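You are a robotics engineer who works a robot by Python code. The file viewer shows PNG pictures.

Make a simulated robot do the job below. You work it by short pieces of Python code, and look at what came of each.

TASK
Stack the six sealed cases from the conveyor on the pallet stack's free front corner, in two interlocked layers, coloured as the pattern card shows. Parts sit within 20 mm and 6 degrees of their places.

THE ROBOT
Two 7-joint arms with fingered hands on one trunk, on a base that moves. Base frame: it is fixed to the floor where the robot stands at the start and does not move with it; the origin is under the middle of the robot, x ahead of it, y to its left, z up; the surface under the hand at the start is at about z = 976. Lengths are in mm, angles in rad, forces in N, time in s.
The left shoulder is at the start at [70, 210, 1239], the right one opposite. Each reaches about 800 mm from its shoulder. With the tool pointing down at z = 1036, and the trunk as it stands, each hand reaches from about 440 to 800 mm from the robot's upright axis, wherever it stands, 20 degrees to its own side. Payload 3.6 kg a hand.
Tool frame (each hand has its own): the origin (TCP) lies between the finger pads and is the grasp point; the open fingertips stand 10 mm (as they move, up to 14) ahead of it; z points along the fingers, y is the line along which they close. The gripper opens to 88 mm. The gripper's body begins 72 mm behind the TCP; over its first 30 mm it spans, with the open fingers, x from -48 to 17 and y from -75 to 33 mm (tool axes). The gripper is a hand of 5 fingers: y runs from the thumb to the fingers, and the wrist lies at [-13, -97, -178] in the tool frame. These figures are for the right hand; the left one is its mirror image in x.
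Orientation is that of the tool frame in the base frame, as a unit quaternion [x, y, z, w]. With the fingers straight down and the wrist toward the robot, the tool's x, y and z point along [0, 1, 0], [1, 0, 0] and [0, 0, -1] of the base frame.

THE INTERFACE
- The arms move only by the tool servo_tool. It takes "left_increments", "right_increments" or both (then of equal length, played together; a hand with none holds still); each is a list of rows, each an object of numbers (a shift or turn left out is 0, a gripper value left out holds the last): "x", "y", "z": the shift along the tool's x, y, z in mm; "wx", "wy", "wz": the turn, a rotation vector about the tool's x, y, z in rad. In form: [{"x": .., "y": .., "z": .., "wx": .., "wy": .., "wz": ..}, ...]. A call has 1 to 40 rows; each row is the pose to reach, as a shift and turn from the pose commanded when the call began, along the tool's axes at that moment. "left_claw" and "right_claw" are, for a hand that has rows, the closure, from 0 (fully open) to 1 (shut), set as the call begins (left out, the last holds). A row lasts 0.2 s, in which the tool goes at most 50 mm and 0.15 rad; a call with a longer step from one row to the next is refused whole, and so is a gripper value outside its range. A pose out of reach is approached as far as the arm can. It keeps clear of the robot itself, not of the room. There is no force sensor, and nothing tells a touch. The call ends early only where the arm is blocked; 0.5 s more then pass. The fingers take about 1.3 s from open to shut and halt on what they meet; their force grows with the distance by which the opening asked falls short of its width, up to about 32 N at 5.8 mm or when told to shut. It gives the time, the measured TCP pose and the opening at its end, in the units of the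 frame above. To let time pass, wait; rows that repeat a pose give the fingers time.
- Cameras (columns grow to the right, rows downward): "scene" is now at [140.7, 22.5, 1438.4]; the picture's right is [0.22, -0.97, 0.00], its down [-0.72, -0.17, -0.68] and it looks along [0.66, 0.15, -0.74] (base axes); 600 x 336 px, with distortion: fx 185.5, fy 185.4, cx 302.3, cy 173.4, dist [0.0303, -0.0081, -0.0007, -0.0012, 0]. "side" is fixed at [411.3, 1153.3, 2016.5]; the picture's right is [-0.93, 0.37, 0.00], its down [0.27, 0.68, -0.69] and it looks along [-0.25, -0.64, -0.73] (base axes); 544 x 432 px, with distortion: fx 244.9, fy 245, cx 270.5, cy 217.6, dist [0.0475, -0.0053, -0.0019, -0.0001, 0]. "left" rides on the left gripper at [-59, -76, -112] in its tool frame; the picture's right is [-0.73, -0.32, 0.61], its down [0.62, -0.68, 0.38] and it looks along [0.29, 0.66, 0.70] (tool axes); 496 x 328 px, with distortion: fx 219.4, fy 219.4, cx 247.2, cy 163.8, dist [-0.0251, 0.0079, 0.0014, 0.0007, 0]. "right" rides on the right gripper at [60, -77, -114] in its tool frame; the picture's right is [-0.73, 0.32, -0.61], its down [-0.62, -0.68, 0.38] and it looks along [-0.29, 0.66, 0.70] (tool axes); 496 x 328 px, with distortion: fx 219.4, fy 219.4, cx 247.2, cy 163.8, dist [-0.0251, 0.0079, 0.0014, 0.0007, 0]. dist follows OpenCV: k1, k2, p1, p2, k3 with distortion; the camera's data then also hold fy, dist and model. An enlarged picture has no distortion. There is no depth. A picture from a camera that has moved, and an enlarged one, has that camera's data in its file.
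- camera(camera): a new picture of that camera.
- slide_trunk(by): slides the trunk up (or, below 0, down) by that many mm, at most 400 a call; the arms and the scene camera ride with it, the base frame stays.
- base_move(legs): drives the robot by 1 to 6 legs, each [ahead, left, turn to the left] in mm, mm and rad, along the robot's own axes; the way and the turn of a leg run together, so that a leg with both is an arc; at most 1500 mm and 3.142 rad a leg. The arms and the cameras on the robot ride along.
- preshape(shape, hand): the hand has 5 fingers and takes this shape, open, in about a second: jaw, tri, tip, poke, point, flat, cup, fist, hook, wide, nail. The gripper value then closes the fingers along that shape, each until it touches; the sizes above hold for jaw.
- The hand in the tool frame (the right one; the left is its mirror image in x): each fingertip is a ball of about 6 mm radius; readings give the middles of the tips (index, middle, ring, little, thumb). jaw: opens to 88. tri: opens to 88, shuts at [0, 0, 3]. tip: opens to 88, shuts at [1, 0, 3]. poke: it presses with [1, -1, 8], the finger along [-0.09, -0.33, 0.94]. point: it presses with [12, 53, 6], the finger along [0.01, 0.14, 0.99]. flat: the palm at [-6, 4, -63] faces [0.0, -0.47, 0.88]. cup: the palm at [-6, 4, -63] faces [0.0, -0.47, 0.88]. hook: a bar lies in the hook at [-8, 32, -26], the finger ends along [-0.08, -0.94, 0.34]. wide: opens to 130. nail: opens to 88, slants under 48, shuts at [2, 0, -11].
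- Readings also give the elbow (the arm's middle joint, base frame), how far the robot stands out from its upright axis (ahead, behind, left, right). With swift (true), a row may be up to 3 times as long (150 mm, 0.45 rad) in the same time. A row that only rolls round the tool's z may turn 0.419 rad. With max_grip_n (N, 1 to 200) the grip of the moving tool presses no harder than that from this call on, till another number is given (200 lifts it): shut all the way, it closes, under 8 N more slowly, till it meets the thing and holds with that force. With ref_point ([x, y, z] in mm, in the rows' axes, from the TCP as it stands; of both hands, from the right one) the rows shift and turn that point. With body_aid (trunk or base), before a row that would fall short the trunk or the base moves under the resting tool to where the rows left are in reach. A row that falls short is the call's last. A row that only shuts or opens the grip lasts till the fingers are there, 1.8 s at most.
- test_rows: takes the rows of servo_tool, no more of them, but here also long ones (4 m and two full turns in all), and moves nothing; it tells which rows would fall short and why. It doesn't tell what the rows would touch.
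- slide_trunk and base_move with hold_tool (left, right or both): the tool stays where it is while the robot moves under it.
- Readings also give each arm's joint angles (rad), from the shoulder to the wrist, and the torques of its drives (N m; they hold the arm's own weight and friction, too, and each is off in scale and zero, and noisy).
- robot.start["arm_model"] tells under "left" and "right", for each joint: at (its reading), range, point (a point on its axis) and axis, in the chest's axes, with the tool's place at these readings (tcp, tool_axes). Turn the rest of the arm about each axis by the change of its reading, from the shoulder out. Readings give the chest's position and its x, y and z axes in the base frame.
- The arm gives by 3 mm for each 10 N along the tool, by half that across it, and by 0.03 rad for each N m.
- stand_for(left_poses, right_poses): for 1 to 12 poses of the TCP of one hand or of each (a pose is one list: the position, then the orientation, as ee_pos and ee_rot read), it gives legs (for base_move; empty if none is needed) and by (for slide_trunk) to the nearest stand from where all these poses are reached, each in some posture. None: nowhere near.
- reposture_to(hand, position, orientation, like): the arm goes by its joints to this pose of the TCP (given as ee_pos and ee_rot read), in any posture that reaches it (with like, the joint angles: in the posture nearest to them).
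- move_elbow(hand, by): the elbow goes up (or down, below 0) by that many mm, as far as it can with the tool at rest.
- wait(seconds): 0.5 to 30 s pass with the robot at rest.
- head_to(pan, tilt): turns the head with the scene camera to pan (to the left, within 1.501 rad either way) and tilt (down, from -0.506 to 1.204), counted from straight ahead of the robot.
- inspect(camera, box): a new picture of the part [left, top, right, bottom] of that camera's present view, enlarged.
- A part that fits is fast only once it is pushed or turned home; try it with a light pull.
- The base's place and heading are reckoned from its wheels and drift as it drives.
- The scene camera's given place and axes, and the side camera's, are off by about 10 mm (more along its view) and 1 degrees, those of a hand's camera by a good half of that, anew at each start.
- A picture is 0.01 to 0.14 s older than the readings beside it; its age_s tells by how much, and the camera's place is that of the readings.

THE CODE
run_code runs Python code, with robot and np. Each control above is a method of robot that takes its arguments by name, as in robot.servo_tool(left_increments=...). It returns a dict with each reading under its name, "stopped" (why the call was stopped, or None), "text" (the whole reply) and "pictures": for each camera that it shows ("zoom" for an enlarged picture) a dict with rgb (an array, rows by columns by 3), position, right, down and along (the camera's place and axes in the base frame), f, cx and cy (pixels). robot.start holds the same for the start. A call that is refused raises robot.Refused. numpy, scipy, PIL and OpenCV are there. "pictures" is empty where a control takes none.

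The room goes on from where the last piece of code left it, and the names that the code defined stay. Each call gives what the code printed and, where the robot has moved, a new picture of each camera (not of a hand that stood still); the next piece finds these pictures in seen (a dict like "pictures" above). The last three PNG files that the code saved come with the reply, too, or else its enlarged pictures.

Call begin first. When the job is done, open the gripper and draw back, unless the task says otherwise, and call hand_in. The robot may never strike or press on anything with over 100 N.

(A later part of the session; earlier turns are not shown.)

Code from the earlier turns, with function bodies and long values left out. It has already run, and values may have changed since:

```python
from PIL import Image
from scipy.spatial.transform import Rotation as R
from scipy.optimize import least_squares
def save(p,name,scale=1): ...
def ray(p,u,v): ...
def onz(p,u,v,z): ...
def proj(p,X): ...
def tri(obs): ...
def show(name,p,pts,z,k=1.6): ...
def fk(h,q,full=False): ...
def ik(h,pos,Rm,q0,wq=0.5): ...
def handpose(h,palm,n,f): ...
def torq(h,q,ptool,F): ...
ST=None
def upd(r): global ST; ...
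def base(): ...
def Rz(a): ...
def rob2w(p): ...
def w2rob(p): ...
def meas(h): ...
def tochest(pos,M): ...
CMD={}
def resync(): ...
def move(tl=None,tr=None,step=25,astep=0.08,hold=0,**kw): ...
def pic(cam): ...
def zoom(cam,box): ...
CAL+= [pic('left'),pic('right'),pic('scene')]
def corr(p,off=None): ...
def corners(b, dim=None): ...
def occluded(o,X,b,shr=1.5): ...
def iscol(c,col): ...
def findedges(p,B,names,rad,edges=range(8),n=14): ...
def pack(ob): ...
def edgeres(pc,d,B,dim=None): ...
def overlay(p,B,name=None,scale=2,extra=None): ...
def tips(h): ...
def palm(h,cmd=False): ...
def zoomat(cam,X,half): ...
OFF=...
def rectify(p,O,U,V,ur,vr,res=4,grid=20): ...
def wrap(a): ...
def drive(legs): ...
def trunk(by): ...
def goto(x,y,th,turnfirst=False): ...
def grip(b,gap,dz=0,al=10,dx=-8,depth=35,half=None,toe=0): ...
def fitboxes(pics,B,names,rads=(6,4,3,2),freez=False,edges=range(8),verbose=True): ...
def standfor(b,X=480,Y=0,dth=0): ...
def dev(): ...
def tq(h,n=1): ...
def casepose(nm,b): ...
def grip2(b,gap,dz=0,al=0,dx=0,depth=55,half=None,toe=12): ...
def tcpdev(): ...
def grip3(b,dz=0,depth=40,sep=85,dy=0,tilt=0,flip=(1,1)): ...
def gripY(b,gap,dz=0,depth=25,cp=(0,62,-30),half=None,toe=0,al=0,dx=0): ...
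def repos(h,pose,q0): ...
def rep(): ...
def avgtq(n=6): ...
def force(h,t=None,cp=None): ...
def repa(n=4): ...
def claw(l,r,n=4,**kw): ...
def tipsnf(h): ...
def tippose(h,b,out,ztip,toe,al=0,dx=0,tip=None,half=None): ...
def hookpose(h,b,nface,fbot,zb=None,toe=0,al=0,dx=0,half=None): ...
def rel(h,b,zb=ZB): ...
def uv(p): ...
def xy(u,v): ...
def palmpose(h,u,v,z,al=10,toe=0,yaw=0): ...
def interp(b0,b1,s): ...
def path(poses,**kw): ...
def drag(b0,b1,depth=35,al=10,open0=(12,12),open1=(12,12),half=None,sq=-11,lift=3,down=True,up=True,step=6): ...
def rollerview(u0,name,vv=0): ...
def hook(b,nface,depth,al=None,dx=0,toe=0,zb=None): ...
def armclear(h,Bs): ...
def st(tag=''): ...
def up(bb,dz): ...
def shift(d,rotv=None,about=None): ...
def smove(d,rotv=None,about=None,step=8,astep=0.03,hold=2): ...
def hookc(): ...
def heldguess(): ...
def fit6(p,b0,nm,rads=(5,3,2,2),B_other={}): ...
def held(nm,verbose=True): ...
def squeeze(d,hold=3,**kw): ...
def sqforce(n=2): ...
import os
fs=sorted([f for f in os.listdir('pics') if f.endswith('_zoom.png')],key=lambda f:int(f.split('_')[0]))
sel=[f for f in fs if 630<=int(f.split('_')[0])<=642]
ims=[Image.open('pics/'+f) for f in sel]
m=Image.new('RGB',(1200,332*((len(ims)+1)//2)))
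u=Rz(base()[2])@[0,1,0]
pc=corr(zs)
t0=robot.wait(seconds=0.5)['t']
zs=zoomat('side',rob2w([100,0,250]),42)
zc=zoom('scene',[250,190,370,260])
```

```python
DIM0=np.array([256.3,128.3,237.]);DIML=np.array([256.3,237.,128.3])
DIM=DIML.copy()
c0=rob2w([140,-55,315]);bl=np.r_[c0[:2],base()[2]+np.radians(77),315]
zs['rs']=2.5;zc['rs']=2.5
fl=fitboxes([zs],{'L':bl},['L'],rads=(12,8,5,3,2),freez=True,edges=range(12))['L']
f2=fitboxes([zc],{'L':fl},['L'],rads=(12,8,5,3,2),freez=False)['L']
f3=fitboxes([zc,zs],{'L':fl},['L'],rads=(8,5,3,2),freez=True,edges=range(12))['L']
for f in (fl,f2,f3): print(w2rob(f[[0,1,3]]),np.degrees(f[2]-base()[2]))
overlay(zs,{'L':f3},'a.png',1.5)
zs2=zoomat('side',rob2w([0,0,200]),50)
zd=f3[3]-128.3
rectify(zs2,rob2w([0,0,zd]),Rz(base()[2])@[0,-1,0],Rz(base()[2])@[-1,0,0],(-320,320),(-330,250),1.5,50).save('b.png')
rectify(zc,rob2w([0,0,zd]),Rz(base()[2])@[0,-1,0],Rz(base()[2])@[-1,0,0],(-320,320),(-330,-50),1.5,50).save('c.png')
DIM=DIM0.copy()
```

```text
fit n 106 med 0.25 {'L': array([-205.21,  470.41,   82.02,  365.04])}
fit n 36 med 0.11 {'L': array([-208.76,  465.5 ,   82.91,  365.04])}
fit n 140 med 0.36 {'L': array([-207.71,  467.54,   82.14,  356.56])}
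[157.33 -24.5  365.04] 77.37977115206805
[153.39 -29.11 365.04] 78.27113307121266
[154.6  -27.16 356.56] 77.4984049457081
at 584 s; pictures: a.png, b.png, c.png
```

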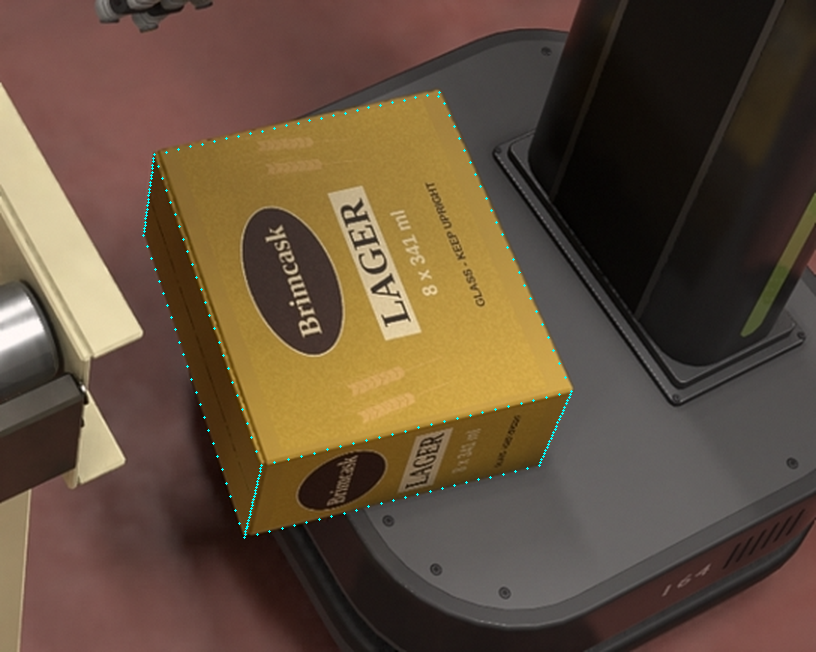

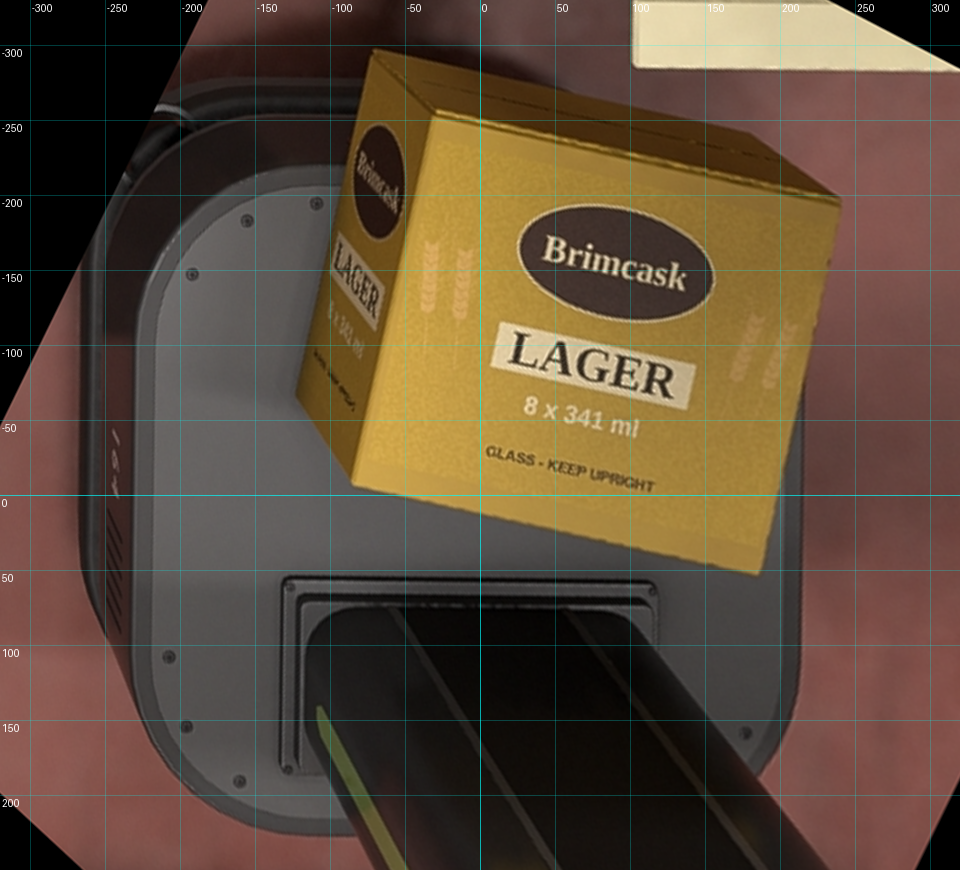

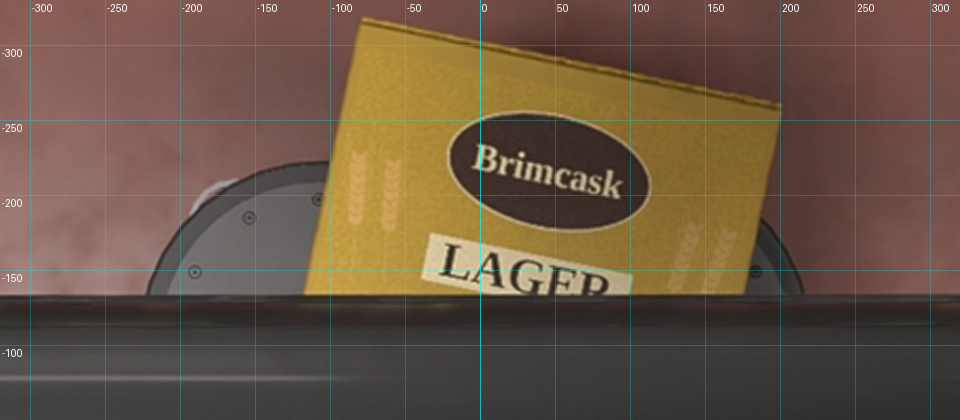

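```python
ZD=228.
def tipgrip(P,yaw,gap,al,toe=15,half=128.15):
    """P: world point on the squeeze axis centre"""
    return grip2(np.r_[P[:2],yaw,P[2]],gap,al=al,depth=0,toe=toe,half=half)
def ikat(h,pose,zsh,q0):
    C=np.array(ST['chest axes'],float);cp=np.array(ST['chest position'],float);cp[2]=zsh
    q,e,mg=ik(h,C@(pose[0]-cp),C@pose[1],np.array(q0,float),2);P=fk(h,q,True)[2];return q,round(e,1),round(mg,2),(P[3]+[0,0,zsh]).round(0),(P[5]+[0,0,zsh]).round(0)
def uppt(th,Xp,Y=0,d=200):
    return rob2w([Xp+d*np.cos(th)-64*np.sin(th),Y,ZD+d*np.sin(th)+64*np.cos(th)])
y90=base()[2]+np.pi/2
for zsh in (760,880):
    print('zsh',zsh)
    for th,Xp,al in ((0,38,-25),(30,85,-10),(60,85,5),(90,85,20),(90,175,10)):
        for q0 in ([0.8,0.8,-1.5,1.8,-1.6,0.8,-0.5],):
            print(th,al,*ikat('right',tipgrip(uppt(np.radians(th),Xp),y90,0,al)[1],zsh,q0))
    for Y in (-144,0,144):
        c=rob2w([115,Y,0]);bb=np.r_[c[:2],y90,ZD+237]
        for q0 in ([0.3,0.8,-1.2,1.8,-2,0.8,-0.5],[-0.6,0.4,-0.3,1.8,0,-0.5,1.5]):
            print('hook',Y,*ikat('right',hook(bb,18,18)[1],zsh,q0))
```

```text
zsh 760
0 -25 [ 0.68  1.07 -1.49  1.99 -1.39  0.85 -0.86] 0.0 0.52 [ 178. -467.  627.] [ 321. -252.  488.]
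30 -10 [ 0.55  1.32 -1.26  2.47 -1.72  0.8  -0.59] 0.0 0.04 [ 129. -503.  678.] [ 255. -252.  595.]
60 5 [-1.06  1.7  -0.26  2.51 -0.43  0.1  -2.53] 81.6 0.0 [ 108. -517.  751.] [ 134. -307.  549.]
90 20 [-0.56  1.41 -1.78  2.51 -1.72 -0.82 -2.38] 36.6 0.0 [  20. -510.  697.] [ -96. -263.  590.]
90 10 [-0.53  1.59 -1.08  2.51 -1.9  -0.2  -1.43] 79.6 0.0 [  69. -519.  735.] [  60. -303.  537.]
hook -144 [-1.15  0.98 -0.2   2.03 -2.5   0.17 -1.23] 0.2 0.0 [ -81. -464.  662.] [  40. -348.  422.]
hook -144 [-1.15  0.98 -0.2   2.03  0.63 -0.17  1.93] 0.0 0.0 [ -81. -464.  662.] [  40. -348.  422.]
hook 0 [-1.09  0.2  -0.15  2.14 -2.64  0.66 -1.75] 0.0 0.06 [-187. -270.  595.] [  40. -204.  422.]
hook 0 [-0.93  0.65 -0.51  2.14  0.01 -0.52  2.26] 0.0 0.22 [-120. -386.  587.] [  40. -204.  422.]
hook 144 [-1.15 -0.4  -0.23  2.   -2.86  0.67 -2.17] 5.4 0.0 [-176.  -86.  618.] [ 37. -65. 418.]
hook 144 [-0.77  0.28 -0.79  2.   -0.34 -0.74  2.34] 0.0 0.38 [-127. -276.  529.] [ 40. -60. 422.]
zsh 880
0 -25 [ 0.5   0.83 -1.46  1.55 -1.31  0.8  -1.19] 0.0 0.61 [ 179. -420.  682.] [ 321. -252.  488.]
30 -10 [ 0.32  1.12 -1.27  2.12 -1.8   0.68 -0.83] 0.0 0.39 [ 126. -476.  732.] [ 255. -252.  595.]
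60 5 [-0.74  1.23 -0.6   2.51 -2.61  0.54 -0.62] 0.4 0.0 [   4. -495.  775.] [ 103. -252.  645.]
90 20 [-0.35  1.26 -1.7   2.34 -1.29 -0.66 -2.5 ] 0.0 0.17 [  23. -496.  767.] [ -60. -252.  627.]
90 10 [-1.11  1.02 -0.32  2.5  -2.6   0.53 -0.95] 0.1 0.02 [ -71. -469.  779.] [  66. -252.  638.]
hook -144 [-0.17  1.01 -1.42  1.5  -1.6  -0.31 -1.79] 0.0 0.99 [  41. -457.  694.] [  41. -348.  422.]
hook -144 [-0.72  0.75 -0.48  1.5   1.82 -0.17  0.61] 0.0 0.43 [ -67. -412.  687.] [  41. -348.  422.]
hook 0 [-0.8   0.25 -0.29  1.6  -2.44  0.38 -1.88] 0.0 0.36 [-126. -281.  650.] [  41. -204.  422.]
hook 0 [-0.72  0.43 -0.51  1.6   0.38 -0.28  1.79] 0.0 0.44 [-100. -326.  648.] [  41. -204.  422.]
hook 144 [-0.79 -0.19 -0.26  1.47 -2.84  0.39 -1.91] 0.1 0.02 [-125. -145.  649.] [ 40. -60. 422.]
hook 144 [-0.67  0.07 -0.6   1.47 -0.17 -0.37  2.08] 0.0 0.47 [-103. -217.  623.] [ 40. -60. 422.]
at 584 s; pictures: none, as the robot has not moved
```

```python
upd(robot.preshape(shape='flat',hand='left'));upd(robot.preshape(shape='flat',hand='right'));upd(robot.wait(seconds=0.6));resync()
zsh=ST['chest position'][2]
def test(tl,tr,n=10):
    args={}
    for h,t in (('left',tl),('right',tr)):
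        if t is None: continue
        p,M=CMD[h];d=M.T@(t[0]-p);w=R.from_matrix(M.T@t[1]).as_rotvec()
        args[h+'_increments']=[dict(zip(('x','y','z','wx','wy','wz'),map(float,np.r_[d*s,w*s]))) for s in np.arange(1,n+1)/n]
    return robot.test_rows(**args)['text']
tA=tipgrip(rob2w([370,0,zsh-350]),y90,45,0)
print(test(*tA))
r=move(*tA,step=25,hold=1)
tB=tipgrip(rob2w([260,-25,zsh-490]),y90-0.1,45,-15)
print(test(*tB))
r=move(*tB,step=25,hold=1);resync()
print(ST['stands out'],ST['left_joint angles'],ST['right_joint angles'],w2rob(ST['left_elbow']),w2rob(ST['right_elbow']))
trunk(-400);print(ST['chest position'],w2rob(tips('left')[1]),w2rob(tips('right')[1]))
```

```text
every row is in reach
left fingertips at the last pose, as now bent (base frame): [[10.0, 692.0, 1062.0], [-9.0, 685.0, 1054.0], [-27.0, 689.0, 1060.0], [-47.0, 693.0, 1081.0], [33.0, 704.0, 1099.0]]
right fingertips at the last pose, as now bent (base frame): [[38.0, 335.0, 1061.0], [19.0, 334.0, 1051.0], [0.0, 331.0, 1059.0], [-17.0, 324.0, 1080.0], [63.0, 324.0, 1098.0]]
every row is in reach
left fingertips at the last pose, as now bent (base frame): [[-79.0, 657.0, 917.0], [-100.0, 651.0, 914.0], [-115.0, 657.0, 925.0], [-128.0, 664.0, 948.0], [-46.0, 667.0, 946.0]]
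right fingertips at the last pose, as now bent (base frame): [[-86.0, 301.0, 917.0], [-107.0, 300.0, 911.0], [-124.0, 298.0, 923.0], [-136.0, 293.0, 948.0], [-54.0, 285.0, 945.0]]
[422.0, 267.0, 526.0, 566.0] [1.234, 0.97, -2.171, 1.923, -1.107, 0.525, -1.199] [1.152, 1.237, -2.168, 2.009, -1.098, 0.45, -1.285] [ 245.65  451.7  1328.3 ] [ 174.74 -487.34 1342.6 ]
[-362.3, 485.0, 1008.7] [277.32 146.88 515.03] [ 241.88 -202.69  511.59]
at 598 s; pictures: scene, right, left, side
```

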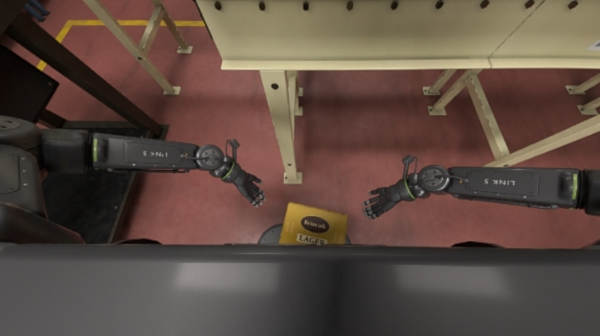

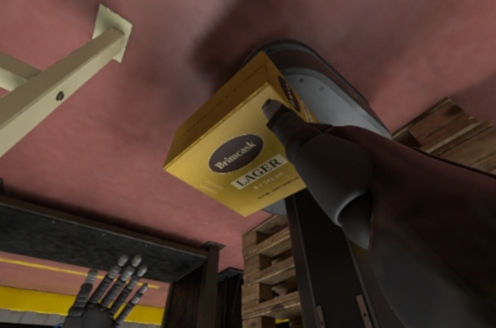

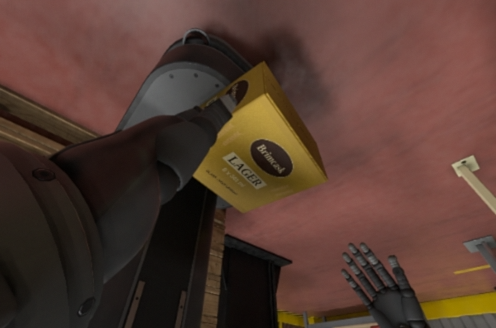

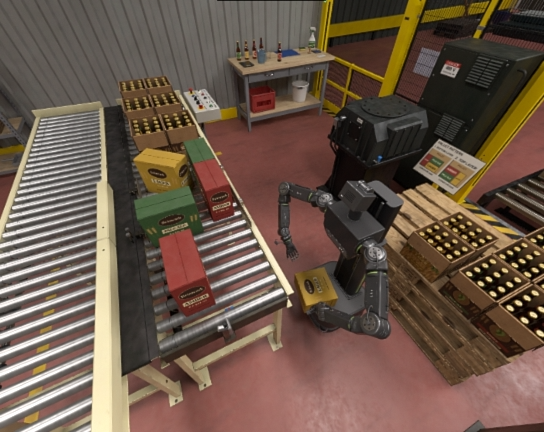

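```python
trunk(-80);resync()
DIM=DIML.copy()
ps=[zoom('scene',[240,170,380,250]),pic('left'),pic('right'),zoomat('side',rob2w([100,0,280]),42)];ps[0]['rs']=2;ps[3]['rs']=2
f4=fitboxes(ps,{'L':f3},['L'],rads=(8,5,3,2),freez=True,edges=range(12))['L']
for p in ps: fitboxes([p],{'L':f4},['L'],rads=(4,3,2),edges=range(12))
overlay(ps[1],{'L':f4},'a.png',2)
DIM=DIM0.copy()
print(w2rob(f4[[0,1,3]]),np.degrees(f4[2]-base()[2]))
fwL=Rz(f4[2]-np.pi/2)@[1,0,0]
P0=np.r_[f4[:2],f4[3]-62]+fwL*(118.5-38)
print(w2rob(P0))
t1=tipgrip(P0+[0,0,110],f4[2],20,-22);print(test(*t1));move(*t1,step=20,hold=1);resync()
t1=tipgrip(P0,f4[2],12,-22);print(test(*t1));r=move(*t1,step=12,hold=2);resync()
print(ST['left_joint angles'],ST['right_joint angles'])
save(zoomat('side',rob2w([200,0,330]),45),'b.png',1.5)
```

```text
fit n 190 med 0.51 {'L': array([-204.41,  471.32,   82.06,  368.11])}
fit n 35 med 0.16 {'L': array([-204.1 ,  464.87,   82.73,  368.11])}
fit n 76 med 0.15 {'L': array([-203.81,  462.43,   83.  ,  368.11])}
fit n 37 med 0.5 {'L': array([-209.64,  476.71,   79.31,  368.11])}
fit n 99 med 0.32 {'L': array([-204.64,  471.37,   82.02,  368.11])}
[158.2  -23.66 368.11] 77.42181330856062
[236.76 -41.19 306.11]
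every row is in reach
left fingertips at the last pose, as now bent (base frame): [[-83.0, 612.0, 415.0], [-105.0, 608.0, 415.0], [-118.0, 616.0, 428.0], [-127.0, 624.0, 452.0], [-46.0, 616.0, 440.0]]
right fingertips at the last pose, as now bent (base frame): [[-128.0, 310.0, 418.0], [-149.0, 310.0, 414.0], [-164.0, 310.0, 428.0], [-173.0, 306.0, 454.0], [-94.0, 288.0, 441.0]]
every row is in reach
left fingertips at the last pose, as now bent (base frame): [[-84.0, 602.0, 304.0], [-105.0, 599.0, 304.0], [-119.0, 606.0, 317.0], [-128.0, 614.0, 342.0], [-47.0, 607.0, 330.0]]
right fingertips at the last pose, as now bent (base frame): [[-125.0, 317.0, 304.0], [-146.0, 318.0, 301.0], [-161.0, 318.0, 315.0], [-171.0, 314.0, 341.0], [-91.0, 296.0, 328.0]]
[0.857, 0.543, -1.99, 1.285, -0.918, 0.707, -1.482] [0.595, 0.953, -1.838, 1.538, -0.747, 0.419, -1.637]
at 605 s; pictures: scene, right, left, side, a.png, b.png
```

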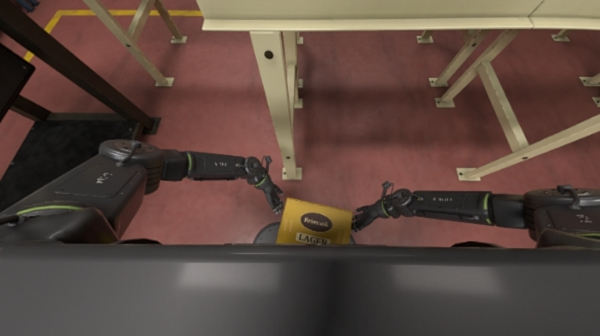

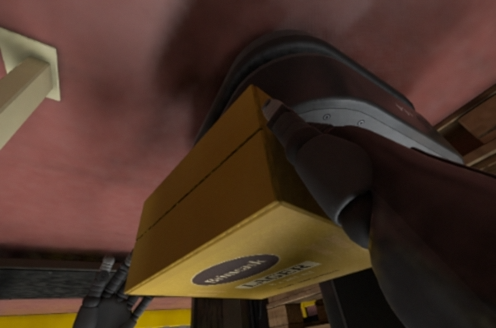

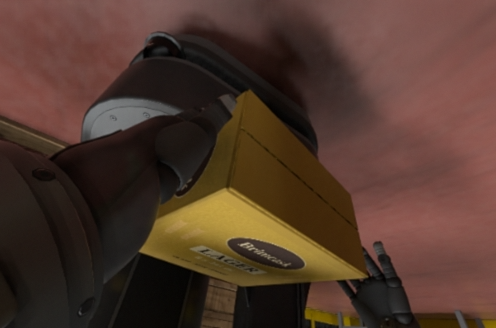

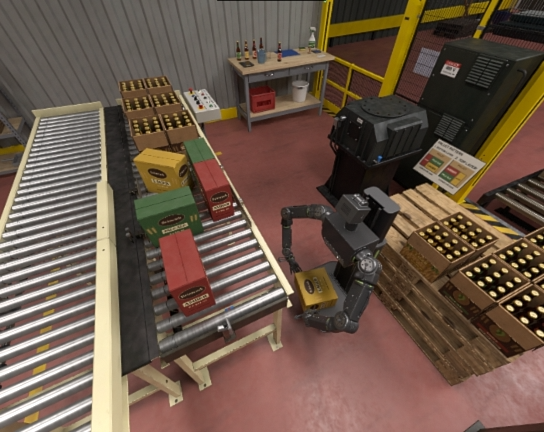

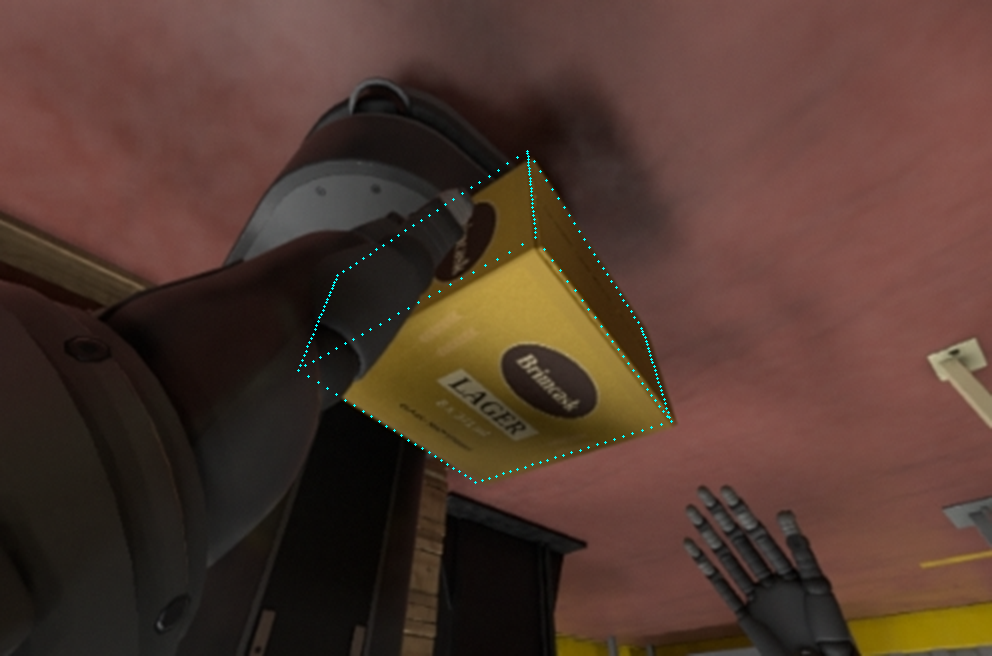

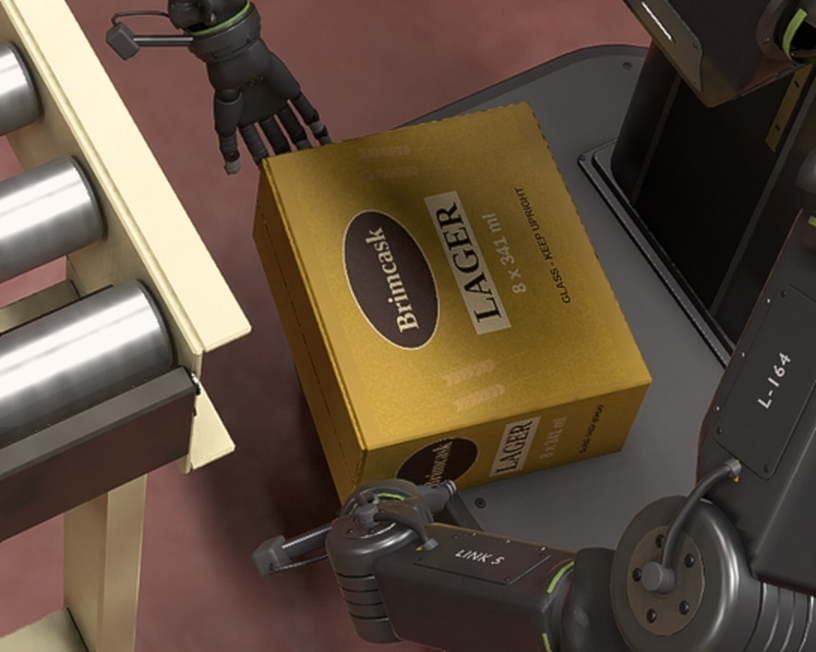

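```python
DIM=DIML.copy()
ps=[pic('left'),pic('right'),zoom('scene',[240,170,380,250])];ps[2]['rs']=2
for sel in ([0],[1],[0,1],[0,1,2]):
    f5=fitboxes([ps[i] for i in sel],{'L':f4},['L'],rads=(14,10,6,4,3,2),freez=True,edges=range(12))['L']
i1=overlay(ps[0],{'L':f5},None,1.6,tips('right'));i2=overlay(ps[1],{'L':f5},None,1.6,tips('left'))
m=Image.new('RGB',(i1.width*2,i1.height));m.paste(i1,(0,0));m.paste(i2,(i1.width,0));m.save('a.png')
DIM=DIM0.copy()
for h in ('left','right'):
    t=(tips(h)-f5[[0,1,3]])@Rz(f5[2]-np.pi/2);print(h,t.round(0).tolist())
```

```text
fit n 74 med 0.19 {'L': array([-204.65,  464.19,   82.96,  370.52])}
fit n 48 med 0.48 {'L': array([-204.09,  475.28,   80.49,  378.61])}
fit n 86 med 0.26 {'L': array([-204.37,  464.49,   82.97,  370.74])}
fit n 118 med 0.22 {'L': array([-204.54,  464.38,   82.93,  370.64])}
left [[102.0, 151.0, -66.0], [81.0, 145.0, -66.0], [67.0, 150.0, -53.0], [57.0, 157.0, -28.0], [139.0, 160.0, -41.0]]
right [[96.0, -137.0, -65.0], [75.0, -137.0, -69.0], [61.0, -140.0, -55.0], [52.0, -145.0, -27.0], [133.0, -153.0, -42.0]]
at 605 s; pictures: a.png
```

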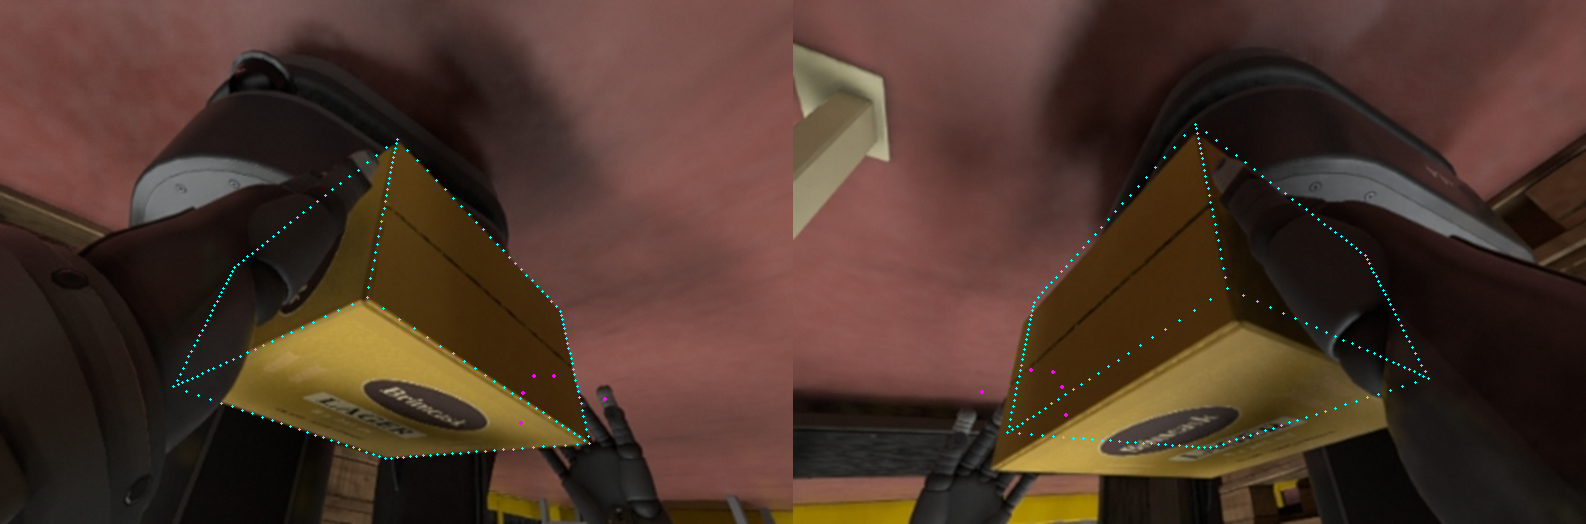

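```python
BC={'L1':[289.27,493.28,93.94],'A1':[310.61,175.82,94.],'P1':[332.21,-139.,93.92],'A2':[540.91,510.07,93.77],'P2':[569.74,165.08,3.74],'L2':[560.18,-212.07,-37.06]}
BC={k:np.array([v[0],v[1],np.radians(v[2]),1213.3]) for k,v in BC.items()}
pr=ps[1];DIM=DIML.copy();C5=corners(f5);DIM=DIM0.copy()
print(proj(corr(pr),C5)*1.6+[793,0])
PTS=[(pr,tips('left')[4],((966-793)/1.6,421/1.6))]
uvs=proj(corr(pr),C5)*1.6+[793,0]
for obs,near in (((1239,321),(1228,290)),((994,469),(1008,432)),((1197,137),(1196,124))):
    k=np.argmin(np.linalg.norm(uvs-near,axis=1));PTS.append((pr,C5[k],((obs[0]-793)/1.6,obs[1]/1.6)))
old=OFF['right'].copy()
OFF['right']=np.array([-12.69,3.66,-2.03,-10.07,-4.67,-7.77])
for rad in (6,4,3,2,2):
    DIM=DIM0.copy();Ds=[pack(findedges(CAL[i],BC,list(BC),rad)) for i in (8,11)]
    DIM=DIML.copy();Dn=pack(findedges(pr,{'L':f5},['L'],rad*1.5,range(12))) if rad<6 else {}
    def rs(x):
        return np.r_[np.concatenate([edgeres(corr(CAL[i],x),d,BC,DIM0) for i,d in zip((8,11),Ds)]),edgeres(corr(pr,x),Dn,{'L':f5},DIML),np.concatenate([(proj(corr(p,x),X)[0]-np.array(u_))*(3 if rad==6 else 0.5) for p,X,u_ in PTS])]
    s=least_squares(rs,OFF['right'],loss='soft_l1',f_scale=1);OFF['right']=s.x;print(rad,s.x,np.median(np.abs(s.fun)),s.fun[-8:])
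overlay(pr,{'L':f5},'a.png',1.6,tips('left'));DIM=DIM0.copy()
print(proj(corr(pr),tips('right')[4]))
```

```text
[[1209.79  447.17]
 [1427.53  377.28]
 [1226.79  287.37]
 [1007.04  432.19]
 [1197.94  348.52]
 [1364.43  254.92]
 [1194.58  123.49]
 [1033.3   301.25]]
6 [ -1.52 -10.13  10.11 -27.24 -34.87 -25.55] 2.434745312982262 [ 22.02 -39.87  -0.43 -24.47  14.19 -43.36  15.71 -39.09]
4 [  1.31 -13.22  12.59 -28.35 -42.1  -34.33] 1.3779866063200092 [ 2.83 -6.16 -1.82 -1.05  1.22 -6.45  2.23 -5.49]
3 [  2.5  -14.09  12.77 -28.75 -43.77 -36.49] 1.0223730235853594 [ 2.54 -6.1  -2.76 -0.3   0.84 -6.34  1.84 -5.12]
2 [  2.73 -14.72  12.81 -29.31 -44.02 -38.34] 0.706782881494606 [ 2.42 -6.08 -3.    0.22  0.68 -6.29  1.81 -4.85]
2 [  2.67 -15.34  12.71 -30.34 -43.57 -38.89] 0.7251951078960697 [ 2.4  -6.03 -3.03  0.64  0.66 -6.24  1.81 -4.62]
[[277.93 112.07]]
at 605 s; pictures: a.png
```

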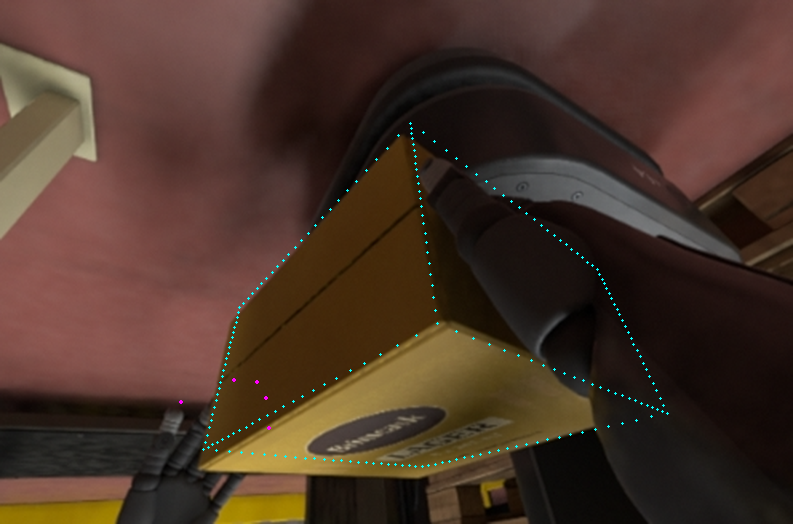

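```python
OFF['right']=old
ZD=f5[3]-128.3;yawL=f5[2];fwL=Rz(yawL-np.pi/2)@[1,0,0]
PIV=np.r_[f5[:2],ZD]-fwL*118.5;DG=193.
def gp(th,piv,yaw):
    fw=Rz(yaw-np.pi/2)@[1,0,0];return piv+fw*(DG*np.cos(th)-64*np.sin(th))+[0,0,DG*np.sin(th)+64*np.cos(th)]
move(*tipgrip(gp(0,PIV,yawL),yawL,8,-22),step=6,hold=3);resync();move(*tipgrip(gp(0,PIV,yawL),yawL,7,-22),step=6,hold=3);T0=avgtq(3)
for g in (-10,-18):
    r=move(*tipgrip(gp(0,PIV,yawL),yawL,g,-22),step=4,hold=3);print(g,np.round(sqforce(),1))
N=sqforce()[0];GS=-18-(33-N)/1.5;print(GS)
r=move(*tipgrip(gp(0,PIV,yawL),yawL,GS,-22),step=4,hold=3);print(np.round(sqforce(),1))
for th in (2,4,7):
    r=move(*tipgrip(gp(np.radians(th),PIV,yawL),yawL,GS,-22+th*0.4),step=4,hold=3);print(th,np.round(sqforce(),1),tcpdev())
    if r['stopped']: break
save(zoomat('side',rob2w([150,0,330]),45),'b.png',1.5)
```

```text
-10 [11.1 -1.6  2.4]
-18 [22.1 -3.6 -1.2]
-24.734257282492745
[30.  -4.6 -0.4]
2 [34.2 10.  16.2] [[-3.6, 8.5, -13.7], [4.1, 8.1, -15.1]]
4 [34.8  8.7 15.2] [[-3.1, 10.5, -14.5], [4.0, 7.8, -14.4]]
7 [36.1  8.4 13.8] [[-4.2, 8.4, -14.7], [4.8, 8.5, -15.7]]
at 626 s; pictures: scene, right, left, side, b.png
```

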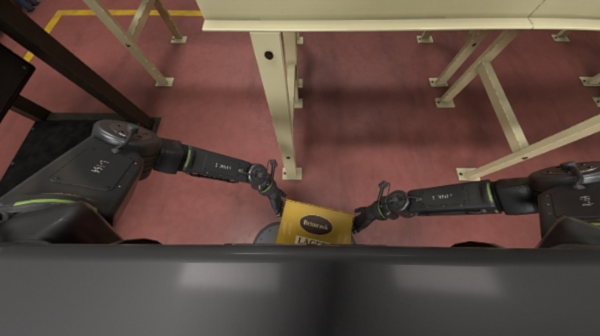

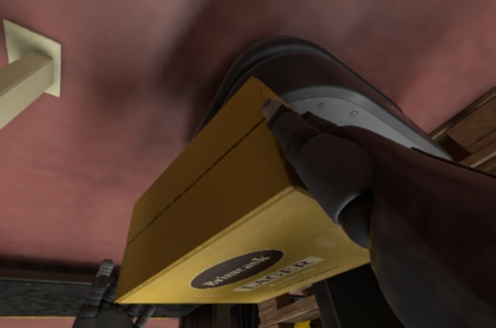

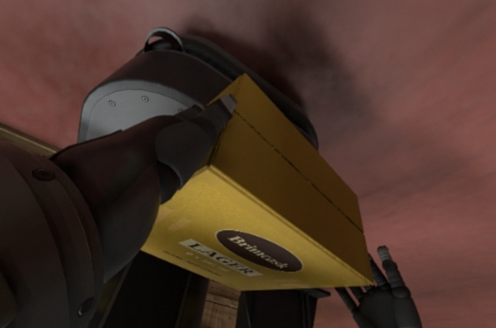

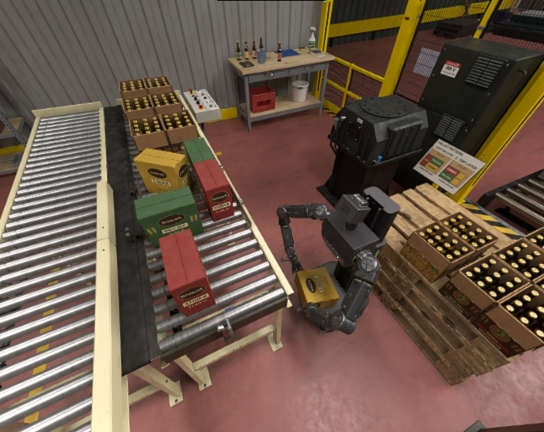

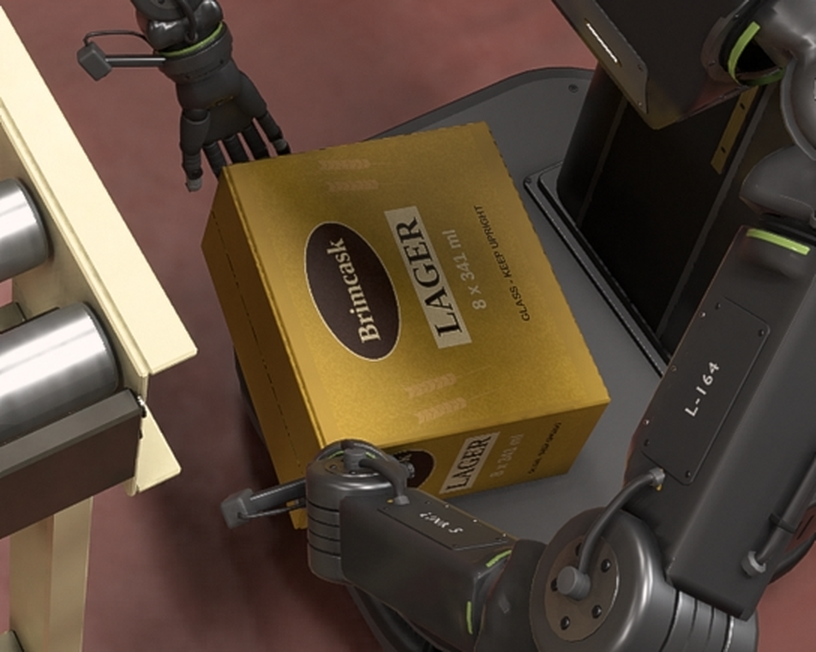

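```python
def fitpose(pics,c0,M0,nm,rads=(6,4,3,2),verbose=False):
    """free 6-dof fit; c0 = centre of the case, M0 = its axes (long, cross, up)"""
    b0=np.array([0,0,0,DIM0[2]/2]);x=np.zeros(6);OFF['none']=np.zeros(6)
    def cam(p,x):
        pc=corr(p);Rm=M0@R.from_rotvec(x[3:]/100).as_matrix();q=dict(pc);q['position']=Rm.T@(pc['position']-c0-x[:3])
        for k in ('right','down','along'): q[k]=Rm.T@pc[k]
        q['cam']='none';return q
    for rad in rads:
        D=[pack(findedges(cam(p,x),{nm:b0},[nm],rad*p.get('rs',1),range(12))) for p in pics]
        s=least_squares(lambda x:np.r_[np.concatenate([edgeres(cam(p,x),d,{nm:b0}) for p,d in zip(pics,D)]),0.01*x],x,loss='cauchy',f_scale=max(0.6,rad/4));x=s.x
    q=(len(s.fun)-6,float(np.median(np.abs(s.fun))))
    if verbose: overlay(cam(pics[0],x),{nm:b0},verbose,1.5)
    return c0+x[:3],M0@R.from_rotvec(x[3:]/100).as_matrix(),q
def deckpose(th,piv,yaw):
    u=Rz(yaw)@[1,0,0];fw=Rz(yaw-np.pi/2)@[1,0,0];upv=fw*np.cos(th)+[0,0,np.sin(th)];cr=np.cross(upv,u)
    return piv+upv*118.5+cr*64.15,np.stack([u,cr,upv],1)
def deckcheck(th,piv,yaw,img='a.png'):
    z=zoomat('side',rob2w([120,0,350]),45);z['rs']=2.5
    c,M,q=fitpose([z,pic('left')],*deckpose(th,piv,yaw),'L',verbose=img)
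    pv=c-M[:,2]*118.5-M[:,1]*64.15;tt=[((tips(h)[:3].mean(0)-c)@M).round(0) for h in('left','right')]
    thm=np.degrees(np.arctan2(M[2,2],M[:,2]@(Rz(yaw-np.pi/2)@[1,0,0])))
    print('  angle',round(thm,1),'pivot',w2rob(pv).round(0),'yaw',round(np.degrees(np.arctan2(M[1,0],M[0,0])-y90),1),'tips in case',tt,q);return thm,pv,tt
print(w2rob(PIV));deckcheck(np.radians(6),PIV,yawL)
PIV1=rob2w([90,-5,ZD]);GS=-26.5
def stateat(s):
    return np.radians(7+18*s),PIV+(PIV1-PIV)*s,yawL+(y90-yawL)*s
def rowsfor(f,s0,s1,n):
    out=[]
    for s in list(s0+(s1-s0)*(0.5-0.5*np.cos(np.pi*np.arange(1,n+1)/n)))+[s1,s1]:
        th,pv,yw=f(s);out.append(tipgrip(gp(th,pv,yw),yw,GS,-22+np.degrees(th)*0.25))
    return out
for s0,s1 in ((0,0.33),(0.33,0.66),(0.66,1)):
    r=path(rowsfor(stateat,s0,s1,7));print(s1,np.round(sqforce(),1));thm,pv,tt=deckcheck(*stateat(s1))
    if r['stopped'] or abs(thm-np.degrees(stateat(s1)[0]))>5 or max(t[2] for t in tt)>92: print('abort');break
```

```text
[ 41.47  -6.52 242.34]
  angle 4.8 pivot [ 44.   6. 242.] yaw -13.7 tips in case [array([129.,  -0.,  72.]), array([-134.,    9.,   82.])] (143, 0.49993710289649784)
0.33 [38.6  8.2 14.1]
  angle 9.7 pivot [ 59.   3. 240.] yaw -9.3 tips in case [array([129.,   6.,  72.]), array([-135.,   12.,   82.])] (145, 0.469272861034398)
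0.66 [39.8  7.  14.4]
  angle 16.9 pivot [ 79.   4. 243.] yaw -4.8 tips in case [array([125.,   1.,  71.]), array([-138.,    4.,   77.])] (142, 0.5331182582218523)
1 [39.8  5.6 14.9]
  angle 19.1 pivot [ 89.   4. 243.] yaw -0.8 tips in case [array([125.,  11.,  72.]), array([-138.,   13.,   77.])] (151, 0.45180724559125385)
abort
at 637 s; pictures: scene, right, left, side, a.png
```

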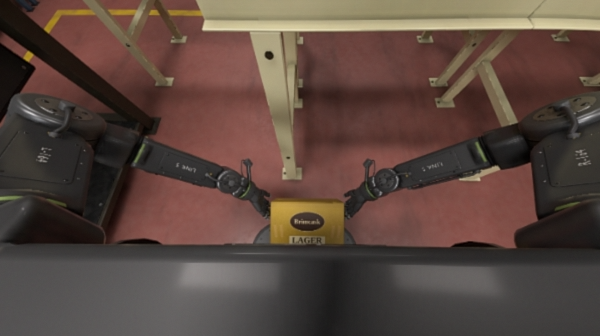

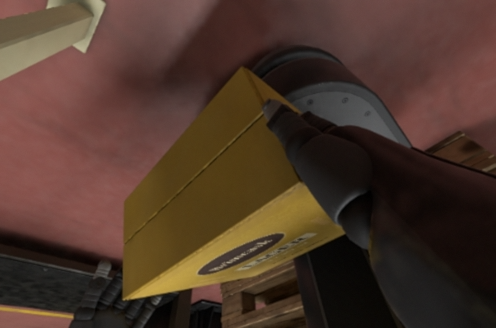

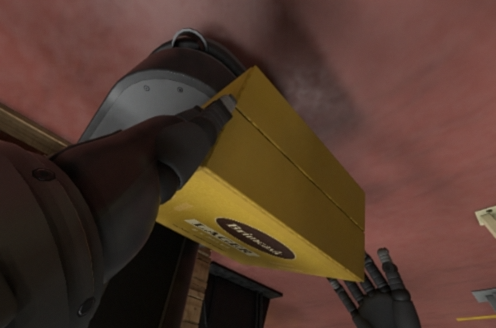

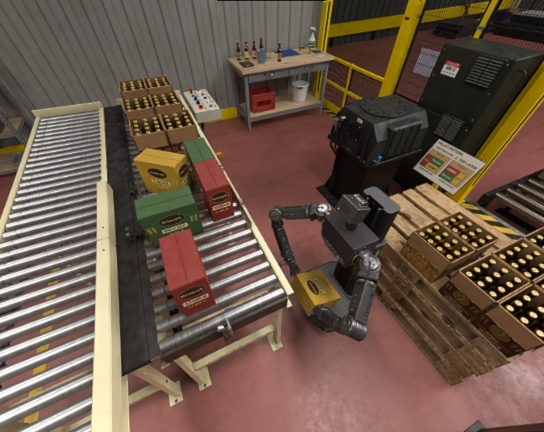

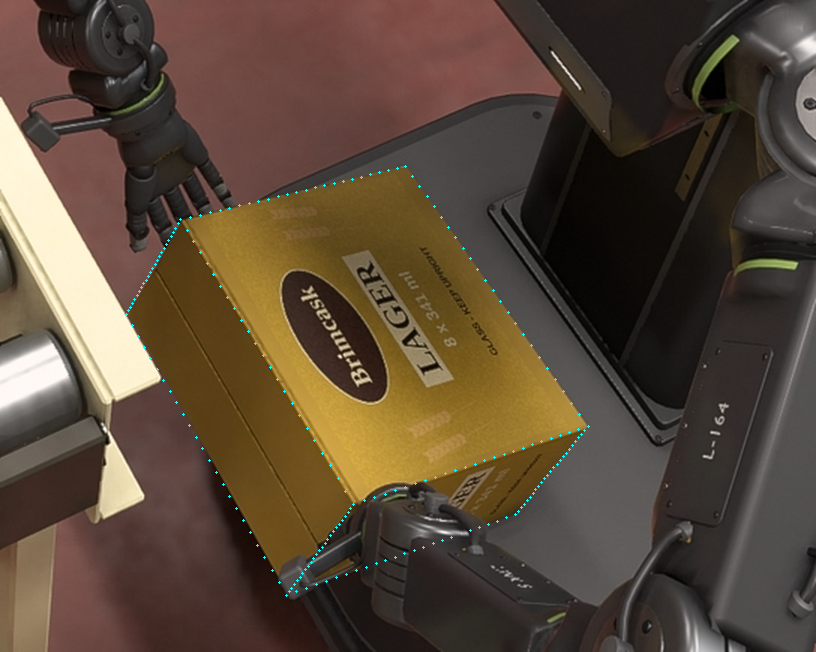

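```python
def testpath(poses):
    args={}
    for k,h in enumerate(('left','right')):
        if poses[0][k] is None: continue
        p,M=CMD[h]
        args[h+'_increments']=[dict(zip(('x','y','z','wx','wy','wz'),map(float,np.r_[M.T@(t[k][0]-p),R.from_matrix(M.T@t[k][1]).as_rotvec()]))) for t in poses]
    return robot.test_rows(**args)['text'].split('\nleft fingertips')[0].split('\nright fingertips')[0]
def state2(s): return np.radians(25+65*s),PIV1,y90
print(ST['chest position'],ST['left_joint angles'],ST['right_joint angles'])
print(testpath(rowsfor(state2,0,1,25)))
q=np.array(ST['right_joint angles'])
for s in np.linspace(0,1,6):
    th,pv,yw=state2(s);out=ikat('right',tipgrip(gp(th,pv,yw),yw,GS,-22+np.degrees(th)*0.25)[1],ST['chest position'][2],q);q=out[0];print(round(np.degrees(th)),*out)
```

```text
[-359.9, 484.4, 926.1] [1.239, 0.717, -2.436, 1.864, -1.23, 0.175, -0.939] [1.272, 0.747, -2.482, 1.868, -1.04, 0.171, -1.15]
every row is in reach
25 [ 0.44  0.93 -1.39  1.86 -1.65  0.71 -0.91] 0.0 0.65 [ 160. -441.  742.] [ 290. -228.  589.]
38 [ 0.29  1.04 -1.3   2.09 -1.89  0.69 -0.75] 0.0 0.43 [ 127. -462.  755.] [ 243. -228.  622.]
51 [ 0.01  1.1  -1.12  2.26 -2.14  0.69 -0.65] 0.0 0.25 [  82. -473.  763.] [ 190. -228.  644.]
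64 [-0.35  1.11 -0.92  2.38 -2.38  0.68 -0.62] 0.0 0.14 [  31. -477.  773.] [ 133. -228.  657.]
77 [-0.7   1.08 -0.76  2.41 -2.62  0.61 -0.66] 0.1 0.1 [ -21. -473.  788.] [  75. -229.  658.]
90 [-1.03  0.95 -0.59  2.36 -2.72  0.52 -0.86] 0.1 0.12 [ -84. -453.  807.] [  18. -229.  649.]
at 637 s; pictures: scene, side
```

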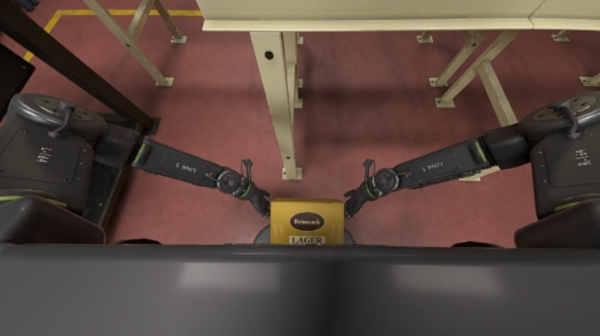

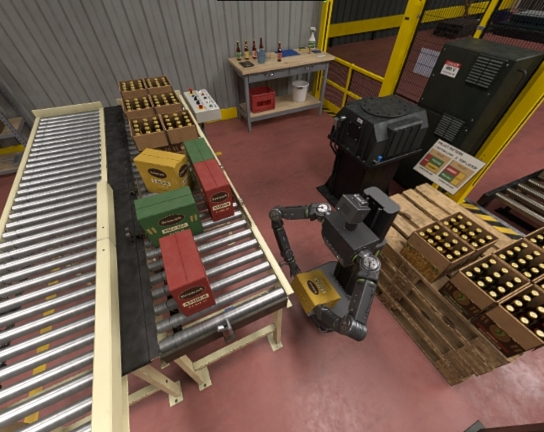

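```python
for s0,s1 in ((0,0.2),(0.2,0.4),(0.4,0.6),(0.6,0.8),(0.8,1.0)):
    r=path(rowsfor(state2,s0,s1,9));N=sqforce();print(s1,np.round(N,1),tcpdev());th,pv,yw=state2(s1);thm,pv,tt=deckcheck(th-np.radians(4),pv,yw)
    if r['stopped'] or abs(thm-np.degrees(th))>9 or max(t[2] for t in tt)>95 or max(abs(t[1]) for t in tt)>35 or not 28<N[0]<45: print('abort');break
print(ST['left_joint angles'],ST['right_joint angles'])
```

```text
0.2 [33.4  8.8  8.9] [[-5.6, 8.7, -15.6], [6.5, 6.9, -15.2]]
  angle 31.3 pivot [ 89.   9. 248.] yaw -1.6 tips in case [array([127.,   8.,  63.]), array([-135.,   14.,   76.])] (133, 0.6195909409679428)
0.4 [31.1  7.5  9.7] [[-4.4, 7.4, -13.8], [4.5, 6.1, -15.9]]
  angle 44.0 pivot [ 92.  26. 255.] yaw -2.5 tips in case [array([118.,   6.,  49.]), array([-143.,   17.,   76.])] (87, 0.5139698460367389)
0.6 [29.2  7.1  5.7] [[-2.4, 8.7, -16.1], [4.2, 7.6, -15.2]]
  angle 55.5 pivot [ 80.  -6. 241.] yaw 1.6 tips in case [array([137.,  14.,  73.]), array([-128.,   21.,   72.])] (67, 0.7482646118725061)
0.8 [26.2 12.7  9.6] [[0.4, 7.2, -14.8], [0.9, 6.7, -15.8]]
  angle 68.6 pivot [ 96.  -6. 237.] yaw 0.4 tips in case [array([134.,  35.,  66.]), array([-131.,   36.,   68.])] (130, 0.5028741883442477)
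abort
[-0.309, 1.159, -1.196, 2.447, -2.892, 0.691, -0.276] [-0.232, 1.241, -1.274, 2.447, -2.896, 0.613, -0.229]
at 662 s; pictures: scene, right, left, side, a.png
```

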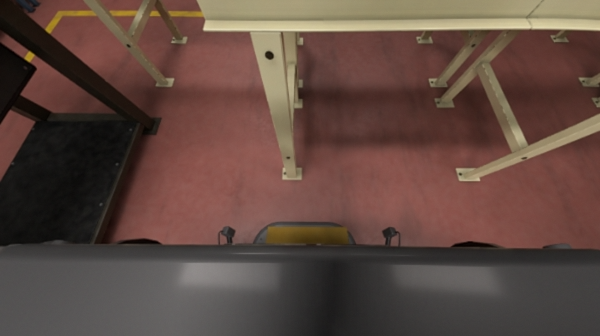

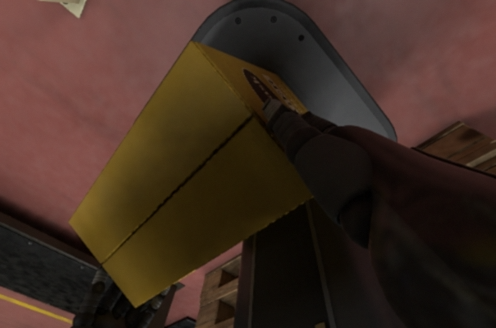

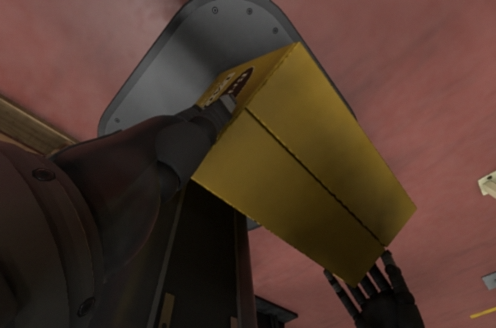

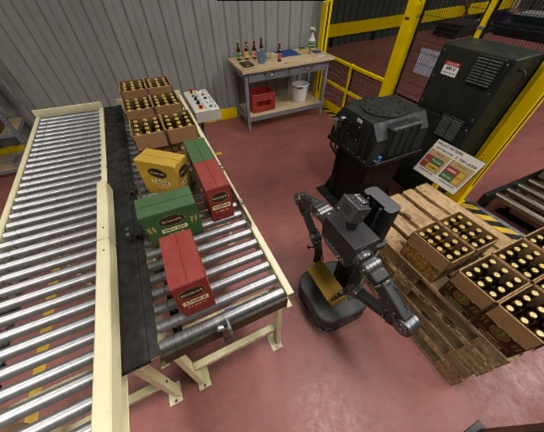

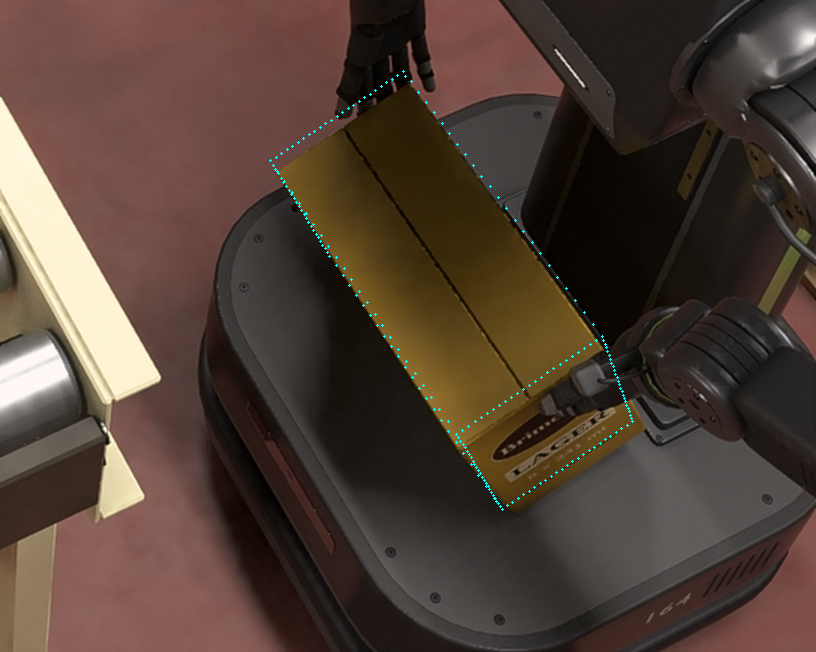

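```python
th,pv,yw=state2(0.8);Pn=gp(th,pv,yw);aln=-22+np.degrees(th)*0.25
def last(s,dal,dX=-76,dZ=-26):
    a0=np.radians(97);a1=np.radians(97+21*s)
    d=Rz(base()[2])@[dX*(np.cos(a1)-np.cos(a0))/(np.cos(np.radians(118))-np.cos(a0)),0,dZ*(np.sin(a1)-np.sin(a0))/(np.sin(np.radians(118))-np.sin(a0))]
    return tipgrip(Pn+d,y90,GS,aln+dal*s)
for dal in (0,-8,-16): print(dal,testpath([last(s,dal) for s in np.linspace(0.05,1,20)]))
```

```text
0 every row is in reach
-8 every row is in reach
-16 every row is in reach
at 662 s; pictures: scene, side
```

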